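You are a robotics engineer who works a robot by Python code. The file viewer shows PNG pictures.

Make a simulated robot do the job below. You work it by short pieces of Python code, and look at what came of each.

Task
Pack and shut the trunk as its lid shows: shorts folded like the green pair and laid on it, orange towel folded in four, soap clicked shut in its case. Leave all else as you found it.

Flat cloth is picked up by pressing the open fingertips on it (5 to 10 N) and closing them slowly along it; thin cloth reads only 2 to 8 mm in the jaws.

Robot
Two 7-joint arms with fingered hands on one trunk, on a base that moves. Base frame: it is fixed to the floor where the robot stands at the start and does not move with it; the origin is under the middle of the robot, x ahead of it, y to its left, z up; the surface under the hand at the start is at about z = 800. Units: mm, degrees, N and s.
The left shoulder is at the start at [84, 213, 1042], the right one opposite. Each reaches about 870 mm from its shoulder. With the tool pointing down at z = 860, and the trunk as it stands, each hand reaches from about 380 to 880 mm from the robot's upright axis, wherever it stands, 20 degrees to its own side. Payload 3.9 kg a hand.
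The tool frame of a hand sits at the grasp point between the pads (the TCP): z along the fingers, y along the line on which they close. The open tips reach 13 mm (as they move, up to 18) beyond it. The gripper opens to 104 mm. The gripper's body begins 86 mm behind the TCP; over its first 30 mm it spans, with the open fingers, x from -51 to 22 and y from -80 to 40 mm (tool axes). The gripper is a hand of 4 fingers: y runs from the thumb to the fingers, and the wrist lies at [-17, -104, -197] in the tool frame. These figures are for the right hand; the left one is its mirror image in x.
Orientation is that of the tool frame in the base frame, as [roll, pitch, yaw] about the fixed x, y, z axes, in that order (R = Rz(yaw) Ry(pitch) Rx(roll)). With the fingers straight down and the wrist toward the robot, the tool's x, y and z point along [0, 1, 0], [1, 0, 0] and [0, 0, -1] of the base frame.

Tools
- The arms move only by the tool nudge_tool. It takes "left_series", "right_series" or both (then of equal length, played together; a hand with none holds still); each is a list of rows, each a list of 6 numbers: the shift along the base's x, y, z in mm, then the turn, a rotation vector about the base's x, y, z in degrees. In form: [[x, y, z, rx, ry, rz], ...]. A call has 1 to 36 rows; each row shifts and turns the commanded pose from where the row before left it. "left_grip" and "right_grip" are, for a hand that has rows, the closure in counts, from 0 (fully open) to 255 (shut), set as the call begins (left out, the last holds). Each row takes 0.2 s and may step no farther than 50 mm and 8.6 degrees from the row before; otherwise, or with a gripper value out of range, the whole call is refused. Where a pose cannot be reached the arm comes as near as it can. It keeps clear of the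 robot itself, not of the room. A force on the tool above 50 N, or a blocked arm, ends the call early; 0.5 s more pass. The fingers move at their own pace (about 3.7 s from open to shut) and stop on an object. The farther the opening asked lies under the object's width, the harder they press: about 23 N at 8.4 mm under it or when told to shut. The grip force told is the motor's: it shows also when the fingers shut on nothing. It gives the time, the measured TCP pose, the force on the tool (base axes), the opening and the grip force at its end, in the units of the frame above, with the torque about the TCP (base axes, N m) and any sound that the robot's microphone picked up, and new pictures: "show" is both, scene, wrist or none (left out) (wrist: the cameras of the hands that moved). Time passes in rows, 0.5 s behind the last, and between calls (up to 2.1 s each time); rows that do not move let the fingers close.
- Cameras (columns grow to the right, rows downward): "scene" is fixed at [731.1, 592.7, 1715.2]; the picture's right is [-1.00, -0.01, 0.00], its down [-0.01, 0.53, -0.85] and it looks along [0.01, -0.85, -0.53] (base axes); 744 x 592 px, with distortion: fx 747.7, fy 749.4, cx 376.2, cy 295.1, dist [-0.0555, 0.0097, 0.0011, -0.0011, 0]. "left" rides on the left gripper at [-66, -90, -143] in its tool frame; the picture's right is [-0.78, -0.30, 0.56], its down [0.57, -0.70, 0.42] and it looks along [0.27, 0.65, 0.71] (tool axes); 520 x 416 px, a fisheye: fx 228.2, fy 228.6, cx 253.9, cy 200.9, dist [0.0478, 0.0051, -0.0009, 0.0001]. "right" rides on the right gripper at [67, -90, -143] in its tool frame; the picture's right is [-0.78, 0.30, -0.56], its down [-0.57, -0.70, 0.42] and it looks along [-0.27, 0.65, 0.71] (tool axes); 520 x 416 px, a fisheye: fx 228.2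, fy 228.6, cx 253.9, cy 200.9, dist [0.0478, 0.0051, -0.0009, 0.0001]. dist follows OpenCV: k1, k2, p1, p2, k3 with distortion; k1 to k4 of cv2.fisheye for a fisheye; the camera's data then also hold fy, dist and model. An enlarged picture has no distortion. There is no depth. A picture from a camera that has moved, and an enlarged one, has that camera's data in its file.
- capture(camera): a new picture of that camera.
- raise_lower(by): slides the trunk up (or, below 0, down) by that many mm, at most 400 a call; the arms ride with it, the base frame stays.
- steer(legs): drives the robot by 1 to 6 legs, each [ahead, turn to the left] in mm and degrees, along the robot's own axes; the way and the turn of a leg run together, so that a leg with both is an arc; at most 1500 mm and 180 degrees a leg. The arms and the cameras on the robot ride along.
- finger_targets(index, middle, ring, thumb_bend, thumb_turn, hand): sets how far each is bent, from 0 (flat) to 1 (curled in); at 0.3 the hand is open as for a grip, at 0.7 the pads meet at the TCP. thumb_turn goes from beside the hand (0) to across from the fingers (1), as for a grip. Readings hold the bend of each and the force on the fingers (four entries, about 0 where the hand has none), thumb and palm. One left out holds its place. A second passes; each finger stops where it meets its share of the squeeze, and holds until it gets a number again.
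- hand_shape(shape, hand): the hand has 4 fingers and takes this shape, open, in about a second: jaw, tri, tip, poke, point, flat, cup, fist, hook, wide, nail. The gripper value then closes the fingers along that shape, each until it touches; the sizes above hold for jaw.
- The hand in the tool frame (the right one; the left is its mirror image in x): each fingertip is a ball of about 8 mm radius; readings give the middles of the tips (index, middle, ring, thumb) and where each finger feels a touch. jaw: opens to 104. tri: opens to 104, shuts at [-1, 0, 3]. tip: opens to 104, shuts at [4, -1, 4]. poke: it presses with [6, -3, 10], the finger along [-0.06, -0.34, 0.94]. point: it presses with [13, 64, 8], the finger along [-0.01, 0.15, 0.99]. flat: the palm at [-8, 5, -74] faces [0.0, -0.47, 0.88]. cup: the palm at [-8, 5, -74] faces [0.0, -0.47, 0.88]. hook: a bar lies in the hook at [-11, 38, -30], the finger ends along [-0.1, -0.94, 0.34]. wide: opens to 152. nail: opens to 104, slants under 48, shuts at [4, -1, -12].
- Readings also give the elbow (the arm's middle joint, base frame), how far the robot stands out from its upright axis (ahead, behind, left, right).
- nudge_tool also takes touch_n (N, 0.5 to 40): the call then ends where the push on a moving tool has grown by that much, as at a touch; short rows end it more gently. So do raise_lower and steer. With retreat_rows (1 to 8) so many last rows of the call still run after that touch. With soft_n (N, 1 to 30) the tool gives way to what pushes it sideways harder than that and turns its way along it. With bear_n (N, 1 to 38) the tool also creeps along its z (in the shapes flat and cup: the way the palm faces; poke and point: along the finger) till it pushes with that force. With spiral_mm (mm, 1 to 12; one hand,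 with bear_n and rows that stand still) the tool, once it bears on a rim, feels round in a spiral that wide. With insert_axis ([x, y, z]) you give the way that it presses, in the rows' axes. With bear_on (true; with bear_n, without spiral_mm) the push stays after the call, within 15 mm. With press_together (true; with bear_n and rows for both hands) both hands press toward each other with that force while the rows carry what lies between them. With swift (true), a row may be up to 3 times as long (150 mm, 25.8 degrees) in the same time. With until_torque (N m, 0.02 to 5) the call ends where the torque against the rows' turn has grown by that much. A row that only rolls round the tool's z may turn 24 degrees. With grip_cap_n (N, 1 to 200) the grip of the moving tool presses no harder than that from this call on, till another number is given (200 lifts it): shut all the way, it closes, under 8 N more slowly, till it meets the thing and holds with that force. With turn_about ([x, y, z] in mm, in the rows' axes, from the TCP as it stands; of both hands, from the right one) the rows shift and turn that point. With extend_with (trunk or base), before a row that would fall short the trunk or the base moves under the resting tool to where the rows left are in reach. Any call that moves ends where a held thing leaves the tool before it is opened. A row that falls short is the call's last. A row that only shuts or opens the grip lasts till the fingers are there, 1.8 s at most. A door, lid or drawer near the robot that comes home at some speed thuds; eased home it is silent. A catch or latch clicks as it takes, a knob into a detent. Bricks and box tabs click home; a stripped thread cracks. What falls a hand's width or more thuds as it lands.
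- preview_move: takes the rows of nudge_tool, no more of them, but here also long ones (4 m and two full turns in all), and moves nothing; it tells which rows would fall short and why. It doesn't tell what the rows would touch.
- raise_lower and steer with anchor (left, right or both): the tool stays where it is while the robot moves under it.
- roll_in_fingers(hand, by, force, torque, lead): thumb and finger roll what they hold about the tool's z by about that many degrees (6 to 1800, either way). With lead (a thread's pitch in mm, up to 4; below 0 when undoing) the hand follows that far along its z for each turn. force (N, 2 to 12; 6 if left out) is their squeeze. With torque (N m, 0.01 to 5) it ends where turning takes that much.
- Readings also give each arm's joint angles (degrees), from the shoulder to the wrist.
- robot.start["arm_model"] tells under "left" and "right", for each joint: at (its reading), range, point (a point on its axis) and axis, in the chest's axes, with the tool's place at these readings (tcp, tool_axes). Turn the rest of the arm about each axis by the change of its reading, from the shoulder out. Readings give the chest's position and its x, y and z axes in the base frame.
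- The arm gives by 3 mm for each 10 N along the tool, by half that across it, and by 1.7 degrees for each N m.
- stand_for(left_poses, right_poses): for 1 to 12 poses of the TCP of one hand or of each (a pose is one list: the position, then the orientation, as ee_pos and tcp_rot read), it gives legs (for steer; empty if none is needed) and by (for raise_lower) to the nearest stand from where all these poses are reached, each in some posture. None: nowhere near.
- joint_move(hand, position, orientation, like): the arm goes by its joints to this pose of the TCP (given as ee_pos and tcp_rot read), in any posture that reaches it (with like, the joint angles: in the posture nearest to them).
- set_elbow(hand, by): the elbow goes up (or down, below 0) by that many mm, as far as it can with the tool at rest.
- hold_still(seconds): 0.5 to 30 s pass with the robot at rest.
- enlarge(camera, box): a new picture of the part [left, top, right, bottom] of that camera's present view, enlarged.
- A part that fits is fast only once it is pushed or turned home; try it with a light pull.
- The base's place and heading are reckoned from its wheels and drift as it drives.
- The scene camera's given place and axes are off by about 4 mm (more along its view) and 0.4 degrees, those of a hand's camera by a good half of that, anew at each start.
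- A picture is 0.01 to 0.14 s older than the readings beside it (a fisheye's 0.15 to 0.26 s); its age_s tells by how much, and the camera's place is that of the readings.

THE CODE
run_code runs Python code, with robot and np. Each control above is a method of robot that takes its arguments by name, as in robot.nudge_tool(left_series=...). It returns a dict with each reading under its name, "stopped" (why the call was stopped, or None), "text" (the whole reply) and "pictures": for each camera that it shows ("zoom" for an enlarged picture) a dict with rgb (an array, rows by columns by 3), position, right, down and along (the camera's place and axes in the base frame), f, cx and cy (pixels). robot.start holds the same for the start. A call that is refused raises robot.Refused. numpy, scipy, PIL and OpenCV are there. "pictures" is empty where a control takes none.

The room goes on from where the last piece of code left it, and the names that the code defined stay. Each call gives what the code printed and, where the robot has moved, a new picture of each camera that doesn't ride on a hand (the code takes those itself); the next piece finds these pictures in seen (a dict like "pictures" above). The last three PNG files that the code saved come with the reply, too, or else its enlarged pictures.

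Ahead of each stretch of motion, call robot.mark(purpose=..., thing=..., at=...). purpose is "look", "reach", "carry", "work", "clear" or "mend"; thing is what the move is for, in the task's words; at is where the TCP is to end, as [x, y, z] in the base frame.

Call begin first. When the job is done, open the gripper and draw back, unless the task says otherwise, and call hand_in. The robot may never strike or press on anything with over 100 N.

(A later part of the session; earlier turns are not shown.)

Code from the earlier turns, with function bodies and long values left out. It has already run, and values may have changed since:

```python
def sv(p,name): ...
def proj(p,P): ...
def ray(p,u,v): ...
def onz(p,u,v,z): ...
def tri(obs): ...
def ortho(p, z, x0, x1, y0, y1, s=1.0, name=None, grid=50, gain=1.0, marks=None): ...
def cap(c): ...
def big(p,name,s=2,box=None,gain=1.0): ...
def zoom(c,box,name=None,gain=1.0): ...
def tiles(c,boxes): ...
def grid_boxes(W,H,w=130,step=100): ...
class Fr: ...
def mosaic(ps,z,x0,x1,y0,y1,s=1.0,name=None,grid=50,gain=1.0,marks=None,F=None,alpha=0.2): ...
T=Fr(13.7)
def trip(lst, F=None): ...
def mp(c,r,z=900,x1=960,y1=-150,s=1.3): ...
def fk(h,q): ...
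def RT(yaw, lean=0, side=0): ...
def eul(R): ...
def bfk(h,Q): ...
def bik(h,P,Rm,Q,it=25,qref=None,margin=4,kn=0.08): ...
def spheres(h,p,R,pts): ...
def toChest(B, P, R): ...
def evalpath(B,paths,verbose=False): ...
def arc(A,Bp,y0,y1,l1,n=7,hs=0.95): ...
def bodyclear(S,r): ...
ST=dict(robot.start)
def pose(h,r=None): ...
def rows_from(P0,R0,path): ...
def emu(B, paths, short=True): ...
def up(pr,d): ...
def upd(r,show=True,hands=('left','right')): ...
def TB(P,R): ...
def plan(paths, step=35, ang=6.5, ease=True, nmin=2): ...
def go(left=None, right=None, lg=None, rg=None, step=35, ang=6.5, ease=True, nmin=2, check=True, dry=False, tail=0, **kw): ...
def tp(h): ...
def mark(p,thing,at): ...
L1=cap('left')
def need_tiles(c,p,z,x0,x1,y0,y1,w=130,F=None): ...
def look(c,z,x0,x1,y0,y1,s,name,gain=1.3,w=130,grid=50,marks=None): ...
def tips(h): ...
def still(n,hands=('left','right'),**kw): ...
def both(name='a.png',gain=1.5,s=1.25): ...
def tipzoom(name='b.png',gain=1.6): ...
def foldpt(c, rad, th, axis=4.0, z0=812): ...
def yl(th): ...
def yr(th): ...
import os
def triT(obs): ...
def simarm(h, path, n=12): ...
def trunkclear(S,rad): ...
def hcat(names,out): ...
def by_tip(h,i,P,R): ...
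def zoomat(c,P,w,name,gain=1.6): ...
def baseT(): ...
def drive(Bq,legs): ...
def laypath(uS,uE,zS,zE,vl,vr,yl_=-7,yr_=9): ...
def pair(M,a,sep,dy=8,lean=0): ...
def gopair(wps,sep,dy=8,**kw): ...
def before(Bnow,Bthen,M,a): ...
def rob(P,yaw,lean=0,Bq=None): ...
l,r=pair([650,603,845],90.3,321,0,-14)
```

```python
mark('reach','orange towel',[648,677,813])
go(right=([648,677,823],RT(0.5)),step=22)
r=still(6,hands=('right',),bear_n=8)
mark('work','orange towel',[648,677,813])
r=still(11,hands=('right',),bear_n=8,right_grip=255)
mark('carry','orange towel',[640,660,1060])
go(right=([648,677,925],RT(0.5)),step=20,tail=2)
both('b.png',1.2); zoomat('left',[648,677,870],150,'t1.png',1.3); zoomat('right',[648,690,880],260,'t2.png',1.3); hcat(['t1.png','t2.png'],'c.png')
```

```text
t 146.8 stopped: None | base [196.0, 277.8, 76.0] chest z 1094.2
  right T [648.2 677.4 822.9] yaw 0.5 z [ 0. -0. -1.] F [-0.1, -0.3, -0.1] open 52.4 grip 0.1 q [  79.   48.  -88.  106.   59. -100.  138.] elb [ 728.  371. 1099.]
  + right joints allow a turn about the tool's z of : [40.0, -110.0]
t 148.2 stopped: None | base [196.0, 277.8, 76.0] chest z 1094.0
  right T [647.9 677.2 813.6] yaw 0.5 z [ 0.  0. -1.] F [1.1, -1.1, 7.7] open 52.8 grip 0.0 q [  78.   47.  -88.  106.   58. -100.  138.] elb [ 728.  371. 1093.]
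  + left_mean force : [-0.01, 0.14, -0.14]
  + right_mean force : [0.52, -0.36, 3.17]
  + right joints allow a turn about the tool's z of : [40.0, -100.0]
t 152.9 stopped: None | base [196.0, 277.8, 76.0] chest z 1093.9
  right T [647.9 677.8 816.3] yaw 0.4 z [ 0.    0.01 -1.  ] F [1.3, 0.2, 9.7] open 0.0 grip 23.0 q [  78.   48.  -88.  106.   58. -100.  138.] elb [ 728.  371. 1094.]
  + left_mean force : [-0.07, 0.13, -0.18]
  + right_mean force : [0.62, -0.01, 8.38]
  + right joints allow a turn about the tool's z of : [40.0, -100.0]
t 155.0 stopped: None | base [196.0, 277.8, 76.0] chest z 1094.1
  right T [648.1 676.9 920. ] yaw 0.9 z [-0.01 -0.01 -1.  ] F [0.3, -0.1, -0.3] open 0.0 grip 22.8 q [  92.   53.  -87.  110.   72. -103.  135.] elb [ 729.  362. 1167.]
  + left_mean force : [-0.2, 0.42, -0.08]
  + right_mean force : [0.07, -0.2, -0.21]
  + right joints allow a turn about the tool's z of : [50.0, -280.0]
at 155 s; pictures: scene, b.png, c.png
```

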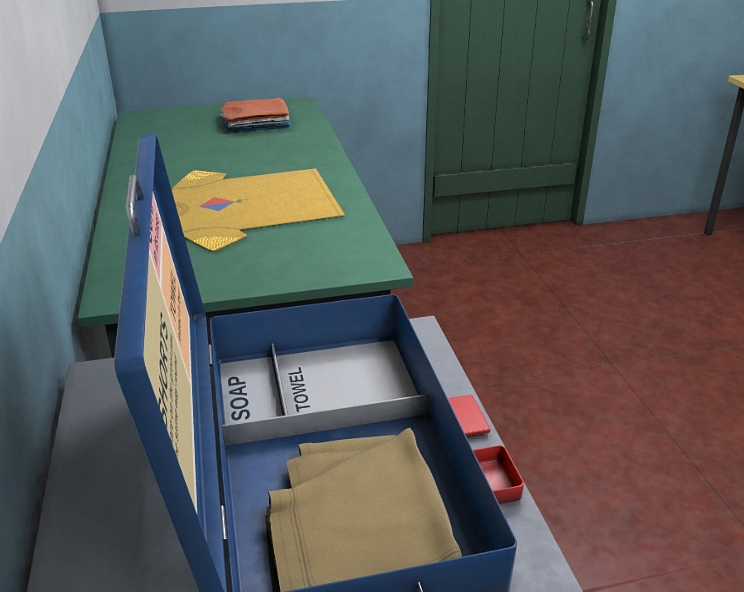

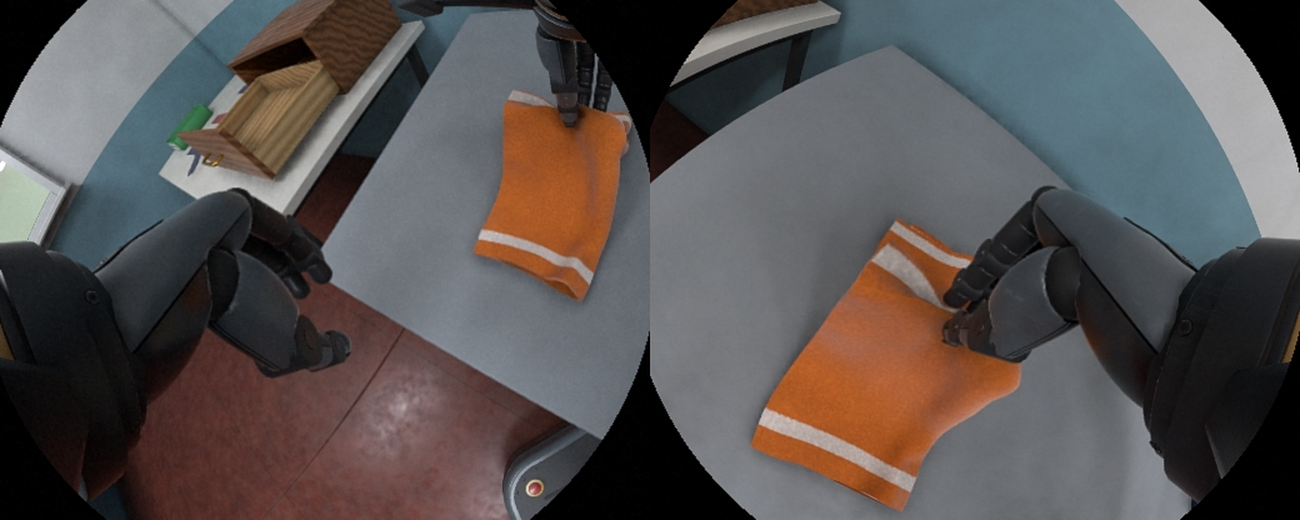

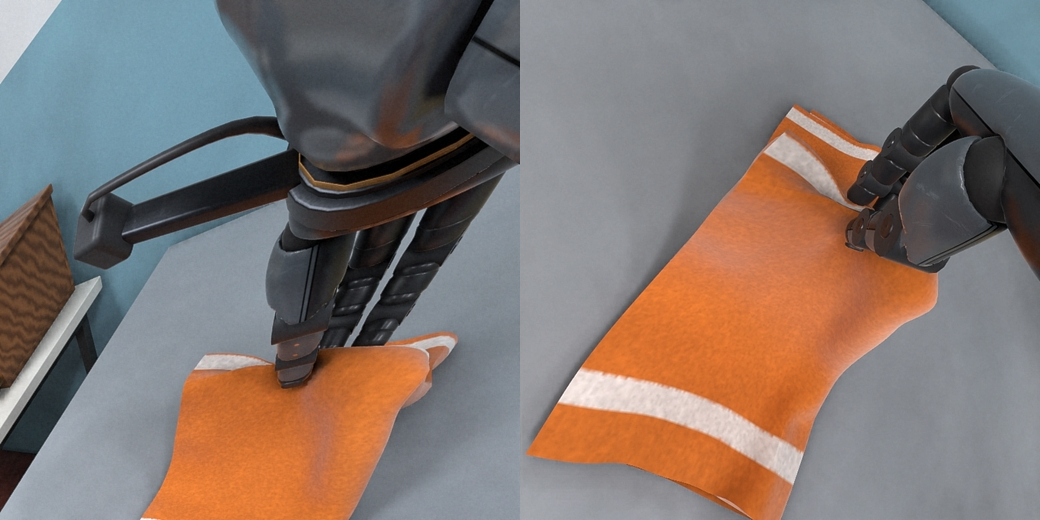

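```python
tw=[([700,-736,1140],RT(0)),([775,-736,1015],RT(0)),([670,-736,920],RT(0,6)),([572,-736,828],RT(0,14))]
soap=[([885,-85,950],RT(-100)),([885,-85,815],RT(-100))]
case=[([460,-415,980],RT(-90)),([460,-415,845],RT(-90)),([460,-572,870],RT(-90)),([460,-572,811],RT(-90)),([460,-415,820],RT(-90))]
comp=[([600,-600,1000],RT(-90)),([832,-736,930],RT(-90)),([832,-736,825],RT(-90))]
for Bq in ([240,-381,-40,1100],[240,-381,-30,1100],[220,-400,-35,1100]):
    print(Bq)
    for nm,h,p in (('towel','right',tw),('soap','left',soap),('comp','left',comp)):
        E,C,CB=evalpath(np.array([Bq],float),{h:p}); print('  ',nm,E.round(),CB.round(),emu(Bq,{h:p})[:150])
    for d in (-130,-180):
      for z in (1100,1180):
        B2=drive(Bq,[[d,0]]); B2[3]=z
        E,C,CB=evalpath(np.array([B2],float),{'left':case}); print('   case',B2.round(),E.round(),CB.round(),emu(B2,{'left':case,'right':[rob([450,-380,1050],20,Bq=B2)]*5})[:150])
```

```text
[240, -381, -40, 1100]
   towel [0.] [165.] every row is in reach
   soap [0.] [289.] every row is in reach
   comp [150.] [93.] every row is in reach
   case [ 140. -297.  -40. 1100.] [456.] [-48.] left hand would fall short: row 1, 2, 3, 5 (row 1: joint 4, 6 at its end (1 is at the shoulder); short by 142.0 mm and 35.0 degrees; another posture o
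   case [ 140. -297.  -40. 1180.] [119.] [-43.] left hand would fall short: row 1, 2, 3, 5 (row 1: joint 4, 6 at its end (1 is at the shoulder); short by 154.0 mm and 34.0 degrees; another posture o
   case [ 102. -265.  -40. 1100.] [150.] [-36.] left hand would fall short: row 1, 2, 3, 5 (row 1: joint 4, 6 at its end (1 is at the shoulder); short by 87.0 mm and 28.0 degrees; another posture of
   case [ 102. -265.  -40. 1180.] [77.] [-43.] left hand would fall short: row 1, 2 (row 1: joint 4, 6 at its end (1 is at the shoulder); short by 96.0 mm and 26.0 degrees; another posture of the a
[240, -381, -30, 1100]
   towel [0.] [181.] every row is in reach
   soap [0.] [311.] every row is in reach
   comp [0.] [140.] left hand would fall short: row 1, 2, 3 (row 1: the arm would meet the other arm; short by 31.0 mm and 10.0 degrees; another posture of the arm reache
   case [ 127. -316.  -30. 1100.] [296.] [-48.] left hand would fall short: row 1, 2, 3, 5 (row 1: joint 4, 6 at its end (1 is at the shoulder); short by 125.0 mm and 38.0 degrees; another posture o
   case [ 127. -316.  -30. 1180.] [94.] [-44.] left hand would fall short: row 1, 2 (row 1: joint 4, 6 at its end (1 is at the shoulder); short by 132.0 mm and 36.0 degrees; another posture of the 
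   case [  84. -291.  -30. 1100.] [96.] [6.] left hand would fall short: row 1, 2 (row 1: joint 4, 6 at its end (1 is at the shoulder); short by 62.0 mm and 24.0 degrees; another posture of the a
   case [  84. -291.  -30. 1180.] [71.] [-43.] left hand would fall short: row 1 (row 1: joint 4, 6 at its end (1 is at the shoulder); short by 54.0 mm and 18.0 degrees; another posture of the arm 
[220, -400, -35, 1100]
   towel [0.] [162.] every row is in reach
   soap [0.] [310.] every row is in reach
   comp [30.] [144.] every row is in reach
   case [ 114. -325.  -35. 1100.] [316.] [34.] left hand would fall short: row 1, 2, 3, 5 (row 1: joint 4, 6 at its end (1 is at the shoulder); short by 124.0 mm and 36.0 degrees; another posture o
   case [ 114. -325.  -35. 1180.] [126.] [-43.] left hand would fall short: row 1, 2, 3 (row 1: joint 4, 6 at its end (1 is at the shoulder); short by 136.0 mm and 35.0 degrees; another posture of t
   case [  73. -297.  -35. 1100.] [157.] [-29.] left hand would fall short: row 1, 2 (row 1: joint 4, 6 at its end (1 is at the shoulder); short by 68.0 mm and 27.0 degrees; another posture of the a
   case [  73. -297.  -35. 1180.] [84.] [-39.] left hand would fall short: row 1, 2 (row 1: joint 4, 6 at its end (1 is at the shoulder); short by 74.0 mm and 24.0 degrees; another posture of the a
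at 155 s; pictures: scene
```

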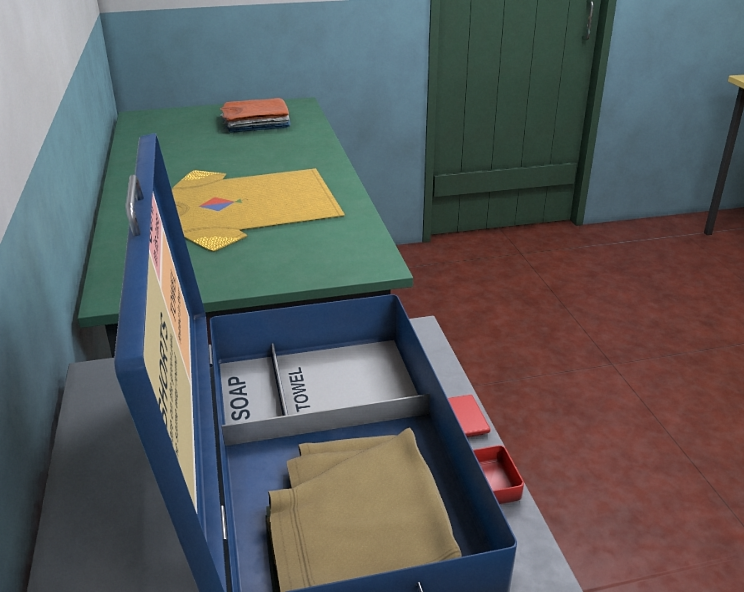

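```python
legs=[[-170,29],[-452,0],[0,-126]]; Bq=drive(baseT(),legs); print(Bq.round())
print('floor points behind',T.t(onz(L1,444,34,0)).round(),T.t(onz(L1,279,67,0)).round(),T.t(onz(L1,211,91,0)).round())
M1,a1=before(baseT(),Bq,[680,-730,1145],0); print(M1,a1)
mark('carry','orange towel',[680,-730,1145])
go(right=[([640,680,1030],RT(8)),((M1+[640,680,1030])/2+[0,0,25],RT(52)),(M1,RT(a1))],left=[rob([500,230,1000],-10),rob([470,310,1010],-22),rob([430,390,1020],-35)],lg=30,step=28,ang=6)
upd(robot.steer(legs=legs)); upd(robot.hold_still(seconds=0.5),show=False); print(baseT())
both('b.png',1.3); zs=zoom('scene',[190,130,480,460],'c.png',1.2)
```

```text
[ 228. -392.  -35. 1094.]
floor points behind [-1543.   559.     0.] [-1601. -1187.     0.] [-1661. -2428.     0.]
[ 536.46707244  713.21502986 1145.        ] 97.0
t 159.7 stopped: None | base [196.0, 277.8, 76.0] chest z 1094.1
  left T [ 109.9  785.2 1020.1] yaw 27.1 z [ 0. -0. -1.] F [0.2, 0.0, 0.0] open 90.8 grip 0.0 q [104. 131. -92. 129. 121. -62. -19.] elb [-173.  454. 1179.]
  right T [ 535.9  713.4 1144.7] yaw 96.9 z [ 0.  0. -1.] F [0.1, -0.1, -0.5] open 0.0 grip 23.2 q [104.  63. -67. 108.  95. -72.  38.] elb [ 729.  317. 1236.]
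  + left joints allow a turn about the tool's z of : [170.0, -40.0]
  + right joints allow a turn about the tool's z of : [130.0, -100.0]
t 169.1 stopped: None | base [301.4, -330.7, -21.5] chest z 1094.2
  left T [ 792.1 -326.3 1019.8] yaw -70.7 z [-0. -0. -1.] F [0.2, 0.5, 0.0] open 91.0 grip 0.1 q [104. 131. -92. 129. 121. -62. -19.] elb [ 5.020e+02 -1.000e+00  1.179e+03]
  right T [ 662.6 -738.6 1144.8] yaw -1.3 z [ 0. -0. -1.] F [-0.1, -0.3, -0.4] open 0.0 grip 23.2 q [104.  63. -67. 108.  95. -72.  38.] elb [ 244. -876. 1236.]
[ 214.50252986 -392.67431121  -35.2        1094.2       ]
at 170 s; pictures: scene, b.png, c.png
```

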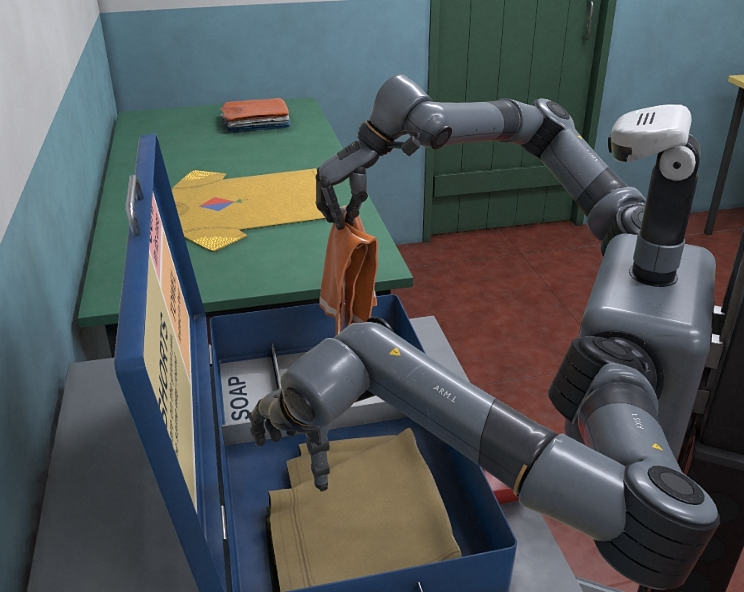

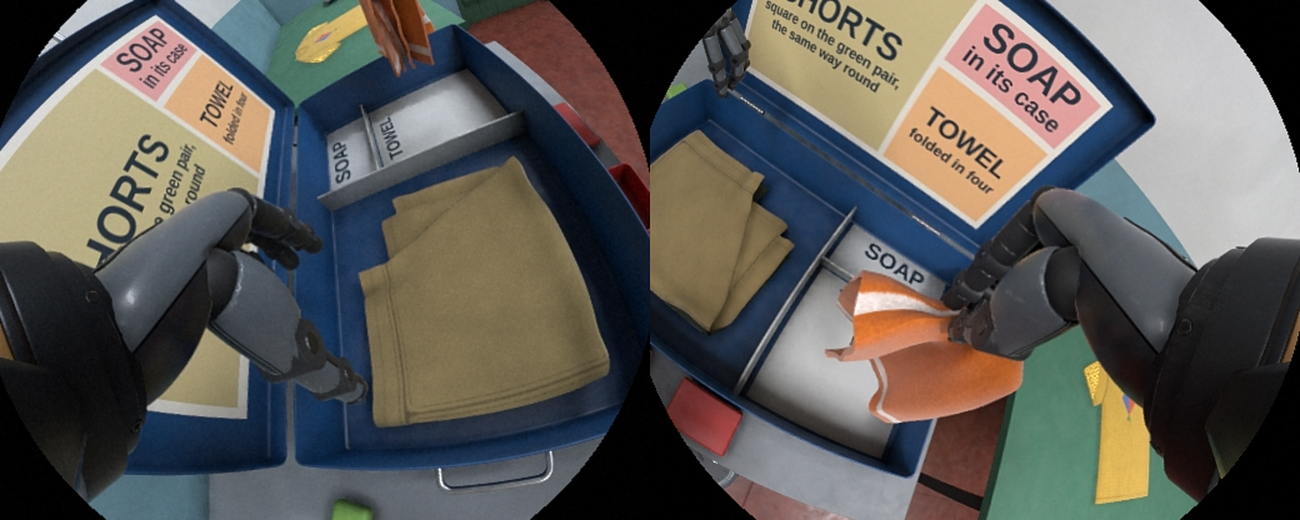

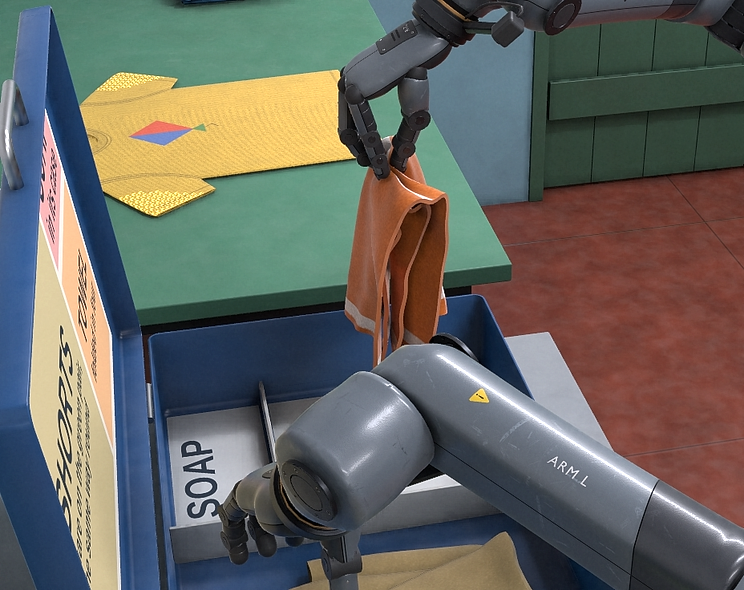

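```python
PL=look('left',802,400,960,-920,-480,1.4,'t1.png',gain=1.6,w=110)
PR=look('right',802,400,960,-920,-480,1.4,'t2.png',gain=1.4,w=110)
hcat(['t1.png','t2.png'],'a.png')
mosaic(PL,905,400,960,-920,-480,1.4,'t1.png',gain=1.6,F=T); mosaic(PR,905,400,960,-920,-480,1.4,'t2.png',gain=1.4,F=T)
hcat(['t1.png','t2.png'],'b.png')
zoomat('left',[660,-740,1000],120,'t1.png',1.4); zoomat('right',[660,-740,1050],200,'t2.png',1.3); hcat(['t1.png','t2.png'],'c.png')
```

```text
at 171 s; pictures: a.png, b.png, c.png
```

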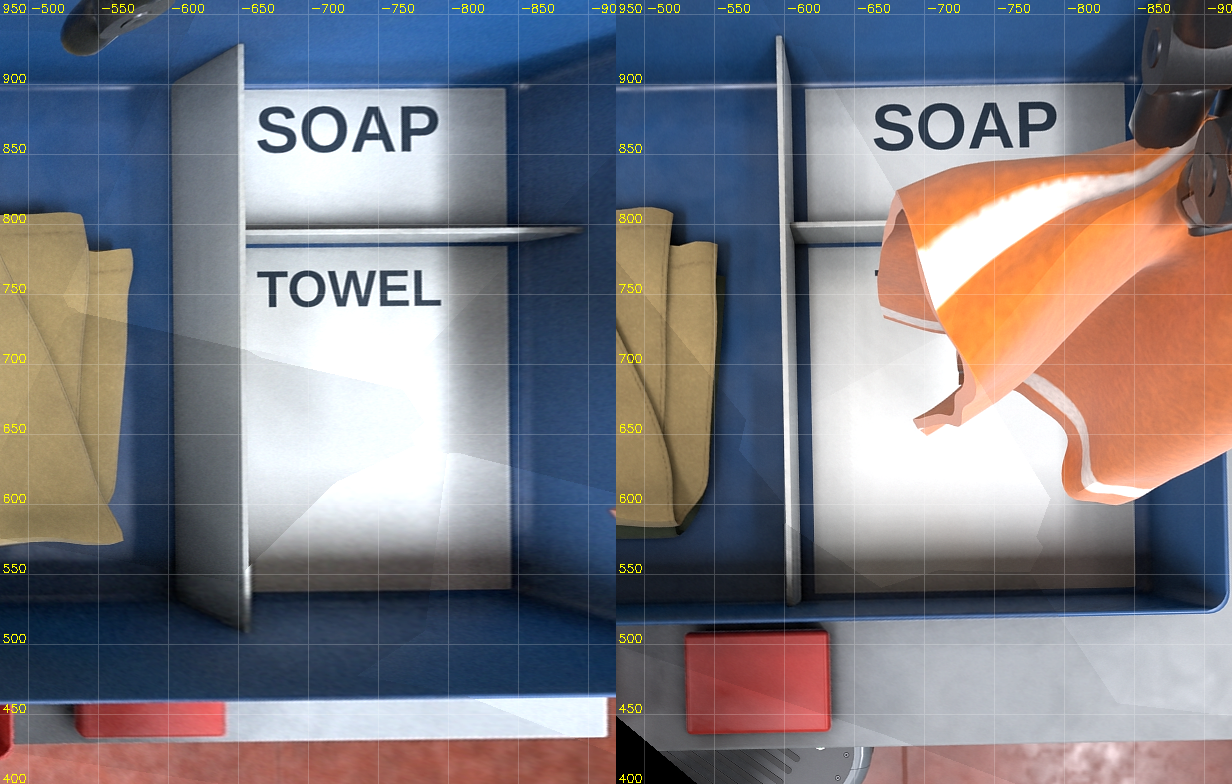

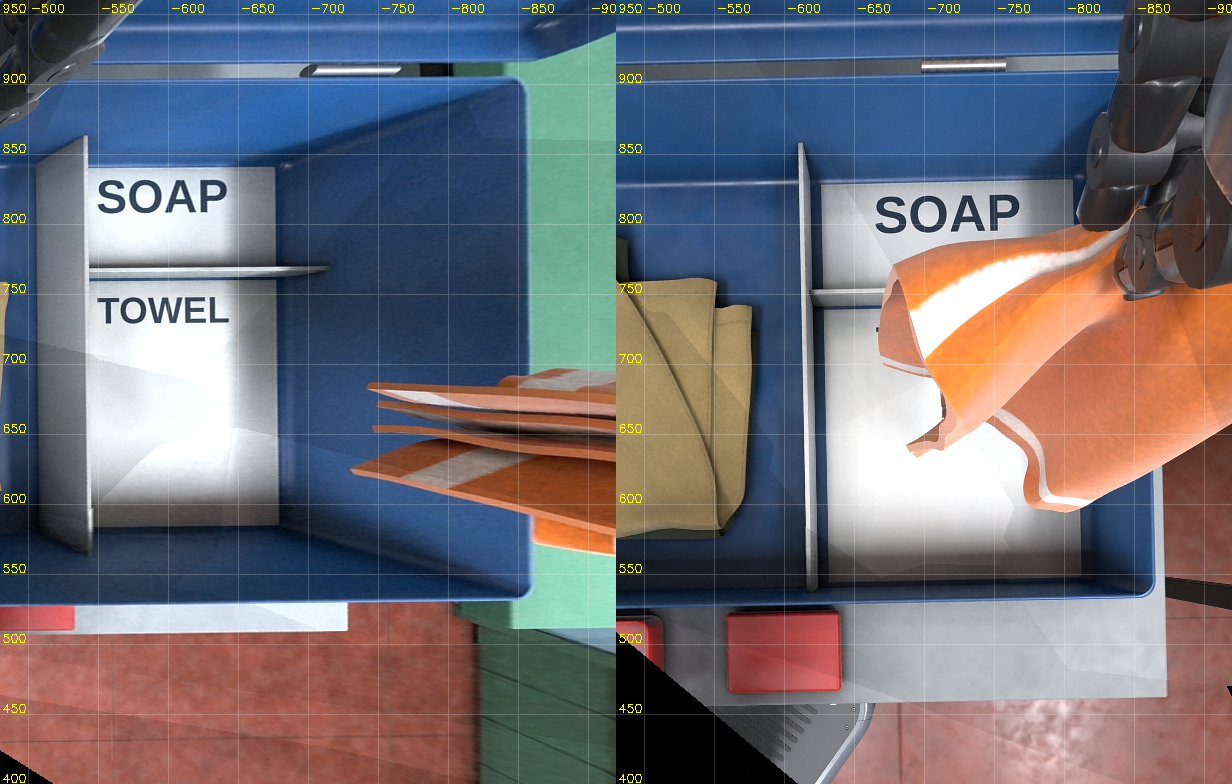

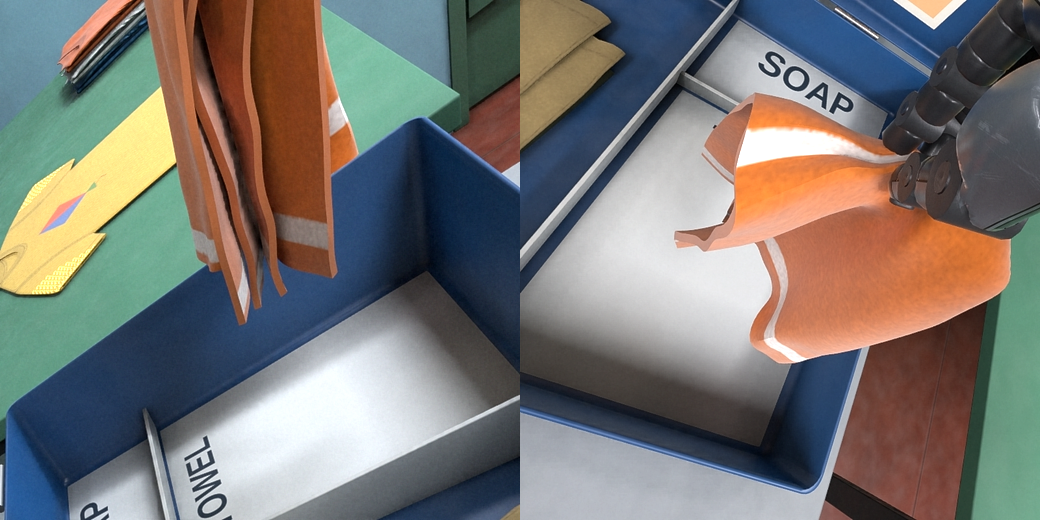

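```python
pr=[([760,-733,1130],RT(1,-4)),([832,-733,1085],RT(1,-9)),([836,-733,1030],RT(1,-9))]
pr2=[([780,-733,1003],RT(1,-6)),([700,-733,945],RT(1,0))]
for o in simarm('right',pr+pr2+[([578,-733,832],RT(1,13))]): print(trunkclear(o[2],o[3]),o[0],o[1])
mark('carry','orange towel',[578,-733,832])
go(right=pr,step=22)
go(right=pr2,step=16,tail=1)
zoomat('left',[730,-733,860],170,'t1.png',1.4); zoomat('right',[720,-733,860],260,'t2.png',1.3); hcat(['t1.png','t2.png'],'c.png')
zs=zoom('scene',[210,240,450,440],'b.png',1.2)
```

```text
(np.float64(223.0), np.float64(126.0)) [103.  48. -70.  89.  89. -65.  32.] 0.0
(np.float64(178.0), np.float64(52.0)) [100.  37. -74.  77.  82. -55.  31.] 0.0
(np.float64(123.0), np.float64(43.0)) [ 96.  37. -77.  79.  77. -50.  34.] 0.0
(np.float64(96.0), np.float64(94.0)) [ 93.  46. -78.  95.  75. -52.  40.] 0.0
(np.float64(37.0), np.float64(164.0)) [ 88.  57. -80. 111.  71. -53.  46.] 0.0
(np.float64(-38.0), np.float64(262.0)) [ 79.  66. -88. 127.  66. -56.  50.] 0.0
t 173.8 stopped: None | base [301.4, -330.7, -21.5] chest z 1093.9
  right T [ 835.1 -733.1 1029.3] yaw 1.0 z [ 0.15  0.   -0.99] F [-0.4, -0.2, -0.1] open 0.0 grip 23.4 q [ 96.  37. -77.  80.  77. -51.  35.] elb [ 359. -831. 1172.]
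  + right joints allow a turn about the tool's z of : [90.0, -50.0]
t 176.7 stopped: None | base [301.4, -330.7, -21.5] chest z 1094.3
  right T [ 700.8 -732.5  946. ] yaw 0.9 z [ 0.  0. -1.] F [0.1, 0.1, -0.1] open 0.0 grip 23.0 q [ 88.  56. -80. 112.  71. -54.  46.] elb [ 272. -890. 1158.]
  + right joints allow a turn about the tool's z of : [160.0, -120.0]
at 178 s; pictures: scene, c.png, b.png
```

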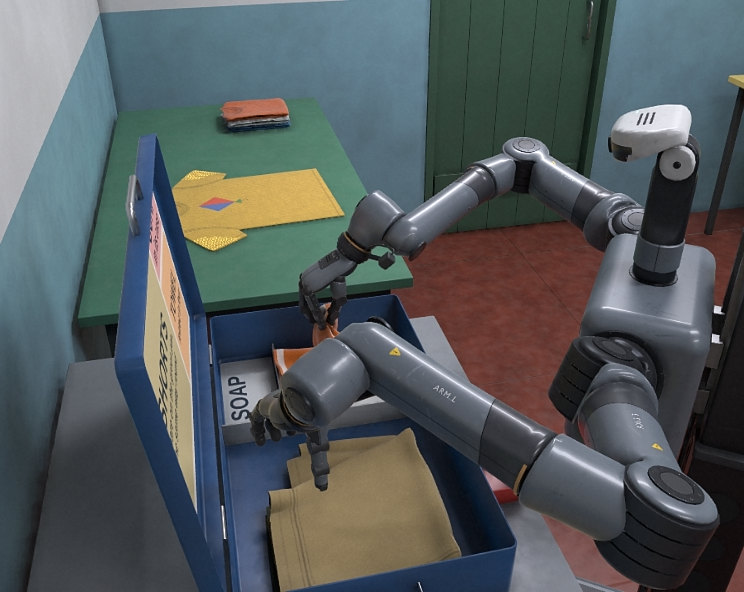

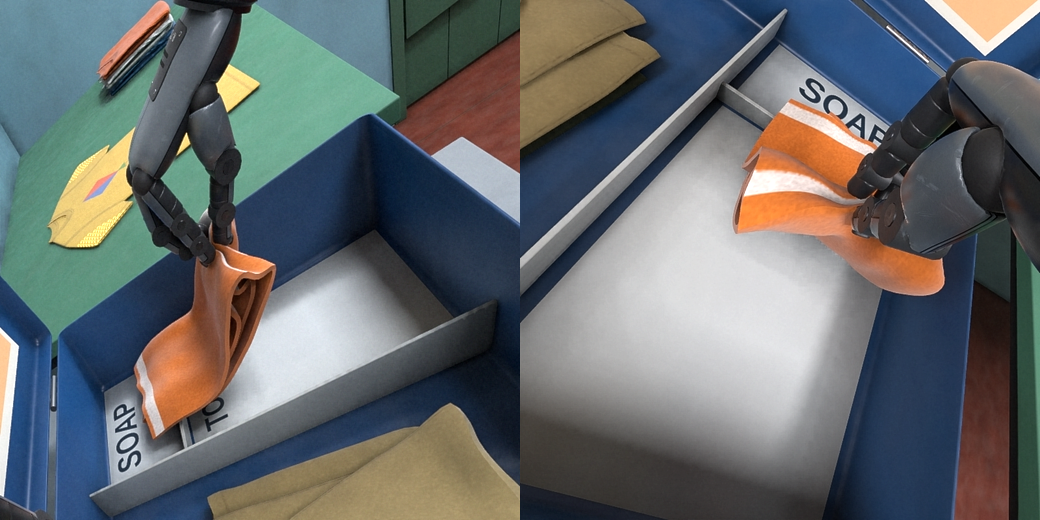

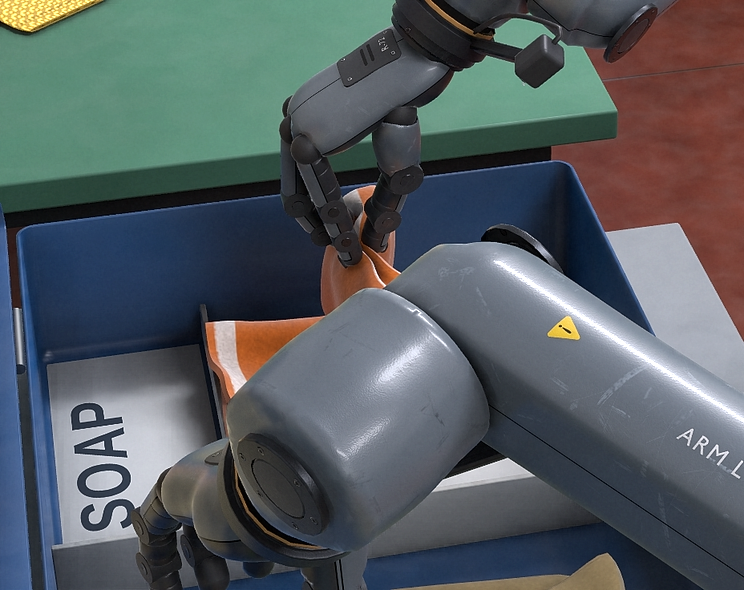

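```python
class PF:
    def __init__(s,o,ex,ey,ez): s.o=np.asarray(o,float); s.R=np.array([ex,ey,ez],float).T
    def b(s,P): return np.asarray(P,float)@s.R.T+s.o
P,R=pose('right')
Fh=PF(P,-R[:,2],R[:,1],R[:,0])   # picture up = -tool z, left = +tool y
pz=zoomat('left',T.t(P)+[-20,0,70],170,'t1.png'); os.remove('t1.png')
mosaic([pz,cap('left')],0,-30,200,-130,90,3,'a.png',grid=20,F=Fh,gain=1.5);
```

```text
at 178 s; pictures: a.png
```

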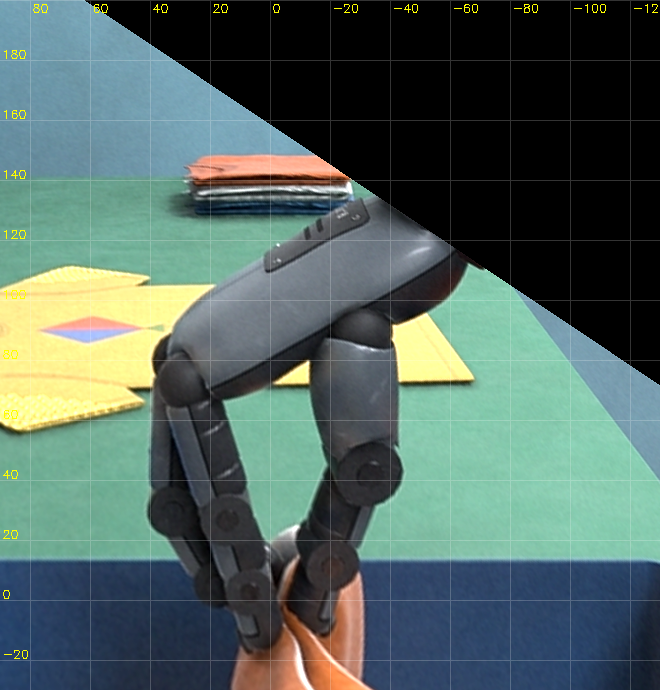

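```python
go(right=[([640,-733,890],RT(1,6)),([582,-733,830],RT(1,13))],step=15,tail=2)
zoomat('left',[660,-733,840],170,'t1.png',1.4); zoomat('right',[660,-733,810],300,'t2.png',1.5); hcat(['t1.png','t2.png'],'c.png')
PR=look('right',812,500,920,-900,-570,1.6,'t2.png',gain=1.5); PL=look('left',812,500,920,-900,-570,1.6,'t1.png',gain=1.5); hcat(['t1.png','t2.png'],'a.png')
```

```text
t 181.2 stopped: None | base [301.4, -330.7, -21.5] chest z 1095.0
  right T [ 583.  -733.   832.7] yaw 1.0 z [-0.22 -0.01 -0.98] F [1.5, 0.0, 5.5] open 0.0 grip 23.4 q [ 79.  65. -87. 127.  65. -56.  50.] elb [ 221. -908. 1130.]
  + left_mean force : [0.28, 0.29, 0.05]
  + right_mean force : [1.6, -0.04, 5.3]
  + right joints allow a turn about the tool's z of : [130.0, -200.0]
at 181 s; pictures: scene, c.png, a.png
```

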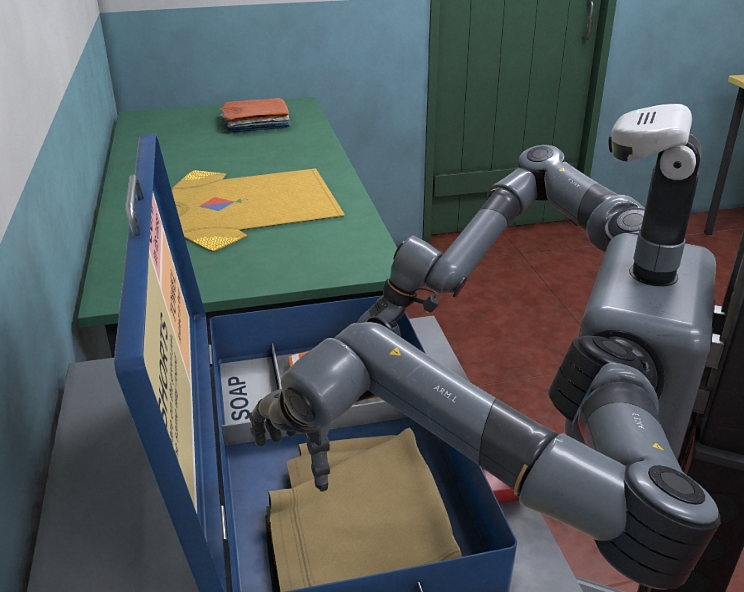

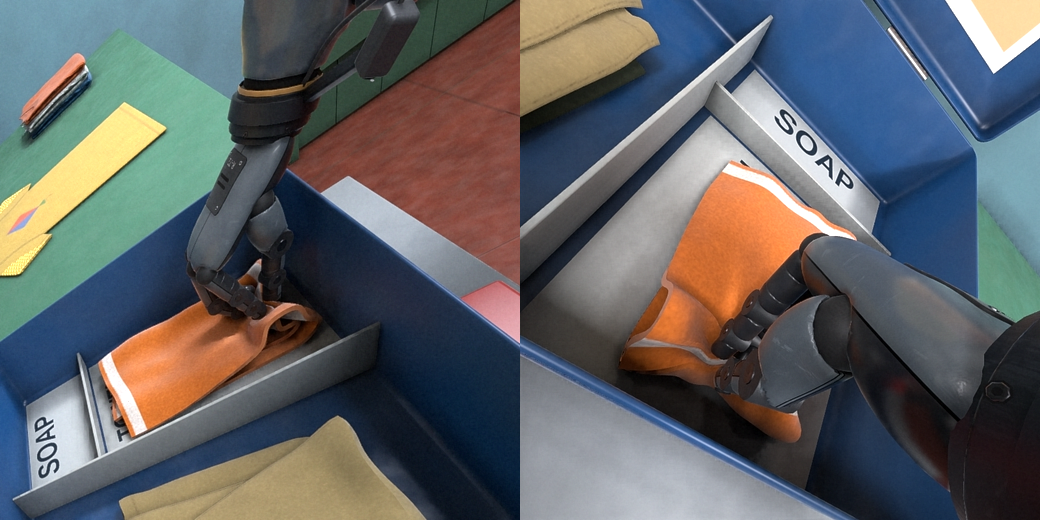

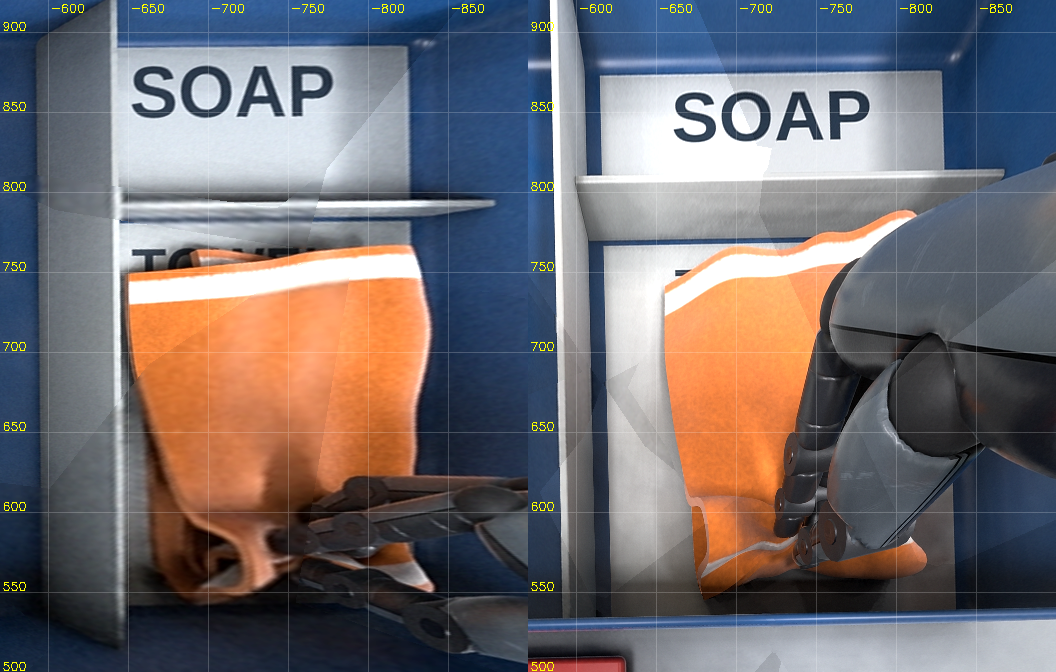

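```python
mark('clear','orange towel',[590,-733,960])
go(right=([589,-733,842],RT(1,13)),rg=185,nmin=6,ease=False)
go(right=[([590,-733,890],RT(1,10)),([560,-760,990],RT(-5,3))],step=25,tail=2)
zoomat('left',[660,-733,820],130,'t1.png',1.4); zoomat('right',[660,-733,810],200,'t2.png',1.5); hcat(['t1.png','t2.png'],'c.png')
PR=look('right',818,500,920,-900,-570,1.6,'t2.png',gain=1.5); PL=look('left',818,500,920,-900,-570,1.6,'t1.png',gain=1.5); hcat(['t1.png','t2.png'],'a.png')
```

```text
t 182.9 stopped: None | base [301.4, -330.7, -21.5] chest z 1096.2
  right T [ 587.9 -733.8  839.6] yaw 1.1 z [-0.23  0.   -0.97] F [0.1, -0.2, 0.5] open 32.7 grip 0.0 q [ 81.  65. -88. 125.  68. -56.  49.] elb [ 226. -907. 1138.]
  + right joints allow a turn about the tool's z of : [160.0, -200.0]
t 185.2 stopped: None | base [301.4, -330.7, -21.5] chest z 1094.1
  right T [ 560.  -759.2  989.7] yaw -4.9 z [-0.05  0.   -1.  ] F [0.0, 0.0, 0.0] open 28.9 grip 0.0 q [ 90.  84. -76. 138.  81. -59.  50.] elb [ 137. -901. 1197.]
  + left_mean force : [0.42, 0.15, 0.06]
  + right_mean force : [-0.2, -0.06, -0.05]
  + right joints allow a turn about the tool's z of : [160.0, -210.0]
at 185 s; pictures: scene, c.png, a.png
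```

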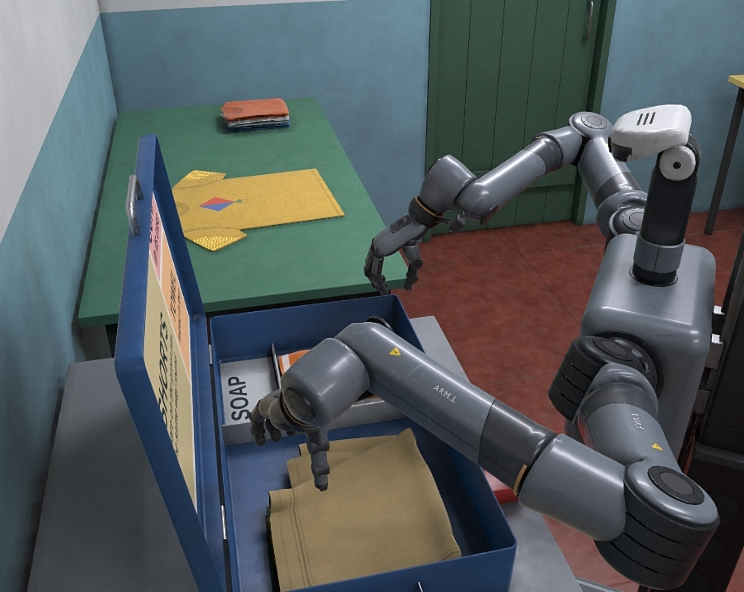

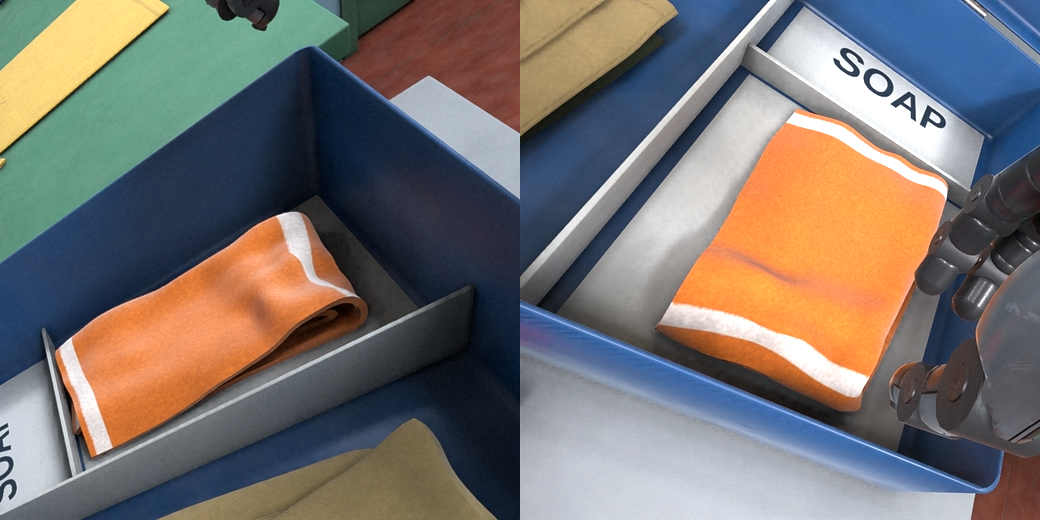

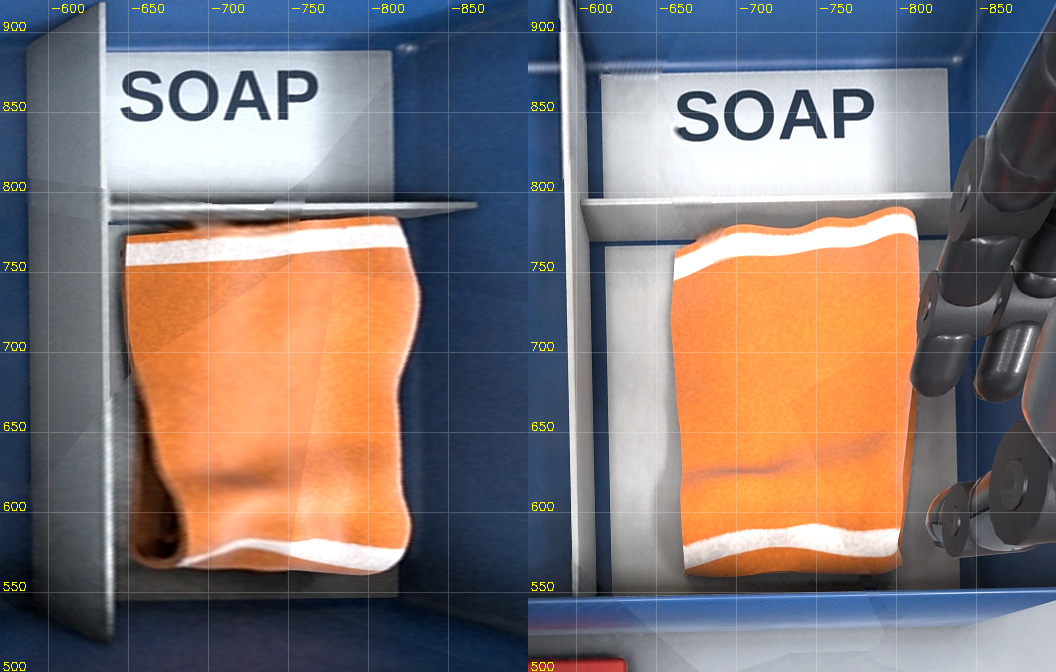

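```python
pl=[([805,-170,1005],RT(-85)),([885,-80,890],RT(-100))]
for o in simarm('left',pl): print(trunkclear(o[2],o[3]),o[0],o[1])
mark('reach','soap',[890,-85,815])
go(left=pl,lg=0,step=30,tail=3)
PL=look('left',818,800,980,-180,0,4,'a.png',gain=1.4,w=100,grid=10,marks=tips('left'))
zoomat('left',[890,-85,810],130,'b.png',1.4);
```

```text
(np.float64(100.0), np.float64(65.0)) [105. 137. -97. 108. 133. -81. -58.] 0.0
(np.float64(81.0), np.float64(78.0)) [ 103.  108. -130.   63.  154.  -85. -106.] 0.0
t 188.5 stopped: None | base [301.4, -330.7, -21.5] chest z 1094.3
  left T [884.6 -79.7 890. ] yaw -99.9 z [ 0. -0. -1.] F [0.0, -0.1, 0.2] open 103.0 grip 0.0 q [ 103.  110. -128.   65.  153.  -84. -105.] elb [ 592.  -51. 1189.]
  + left_mean force : [0.11, -0.13, 0.1]
  + right_mean force : [0.01, -0.16, 0.14]
  + left joints allow a turn about the tool's z of : [90.0, -80.0]
at 189 s; pictures: scene, a.png, b.png
```

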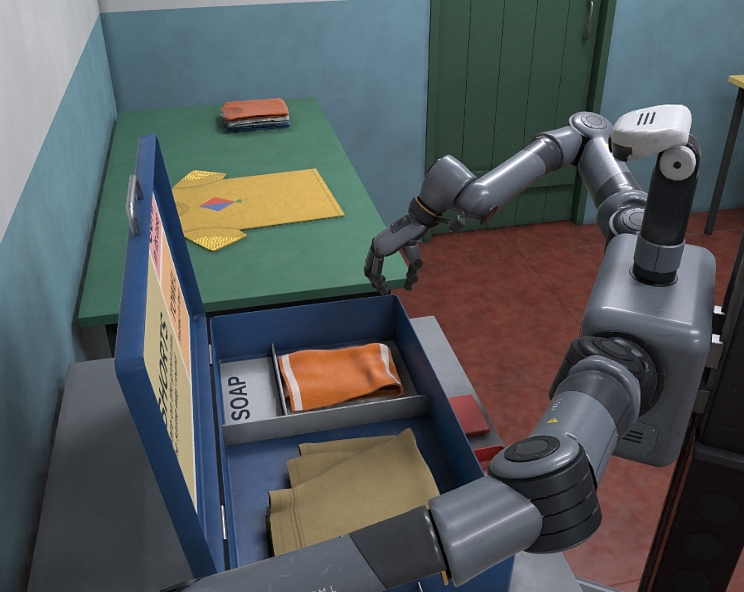

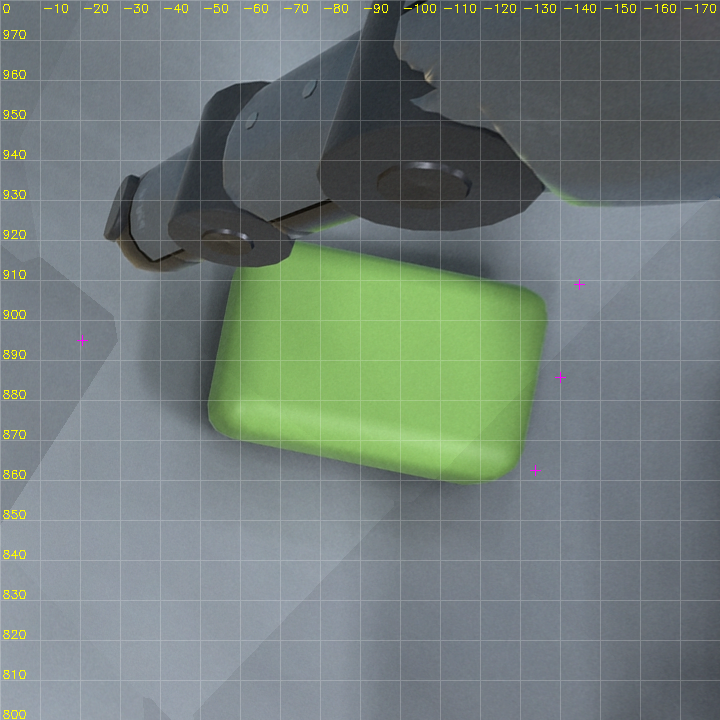

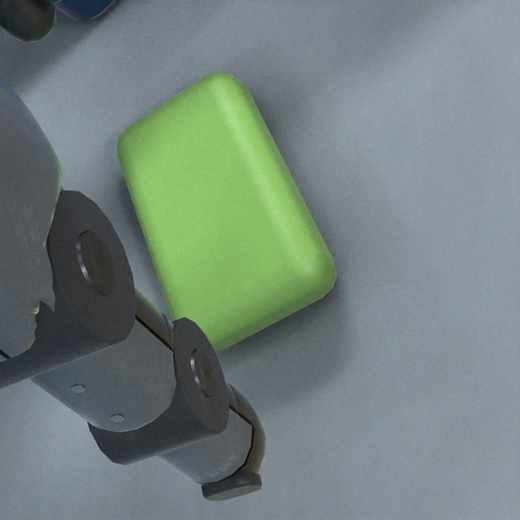

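```python
mark('reach','soap',[892,-98,816])
upd(robot.hand_shape(shape='tri',hand='left'),hands=('left',)); print(ST['left_fingertips'])
go(left=[([891,-97,850],RT(-100.5)),([892,-98,816],RT(-100.5))],step=20,tail=1)
print(tips('left').round())
r=still(7,hands=('left',),left_grip=255,grip_cap_n=12)
print(ST['left_fingertips'],ST['left_finger forces'])
zoomat('left',[890,-95,812],170,'b.png',1.4);
```

```text
t 189.4 stopped: None | base [301.4, -330.7, -21.5] chest z 1094.3
  left T [884.6 -79.7 890.2] yaw -99.8 z [ 0. -0. -1.] F [0.1, 0.0, 0.3] open 103.0 grip 0.0 q [ 103.  110. -128.   65.  153.  -84. -105.] elb [ 591.  -50. 1189.]
[[-12.6, 57.0, 2.8], [11.5, 59.3, 3.7], [30.0, -6.8, -51.3], [0.0, -60.0, 1.5]]
t 191.1 stopped: None | base [301.4, -330.7, -21.5] chest z 1095.2
  left T [892.4 -98.2 816.1] yaw -100.6 z [-0.  0. -1.] F [0.5, -0.1, 0.1] open 103.0 grip 0.0 q [  80.  100. -118.   60.  164.  -78. -114.] elb [ 627.  -78. 1171.]
  + left joints allow a turn about the tool's z of : [90.0, -70.0]
[[ 870. -152.  813.]
 [ 893. -159.  812.]
 [ 923.  -97.  870.]
 [ 903.  -39.  815.]]
t 193.8 stopped: None | base [301.4, -330.7, -21.5] chest z 1095.2
  left T [892.1 -98.3 816.5] yaw -100.6 z [-0.  0. -1.] F [0.2, -0.3, 0.4] open 81.7 grip 12.0 q [  80.  100. -118.   60.  164.  -78. -114.] elb [ 627.  -78. 1171.]
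  + left_mean force : [0.13, -0.11, 0.34]
  + left_touch : [[-10.8, 40.7, -2.6], [11.4, 40.4, 3.9], None, [-0.2, -38.9, 3.9]]
  + right_mean force : [-0.12, -0.18, 0.16]
  + left joints allow a turn about the tool's z of : [90.0, -70.0]
[[-10.4, 48.8, 5.7], [11.0, 47.7, 3.9], [30.3, -5.6, -63.7], [-0.1, -44.7, 2.9]] [3.5, 6.9, 0.0, 0.0, 9.7, 0.0]
at 194 s; pictures: scene, b.png
```

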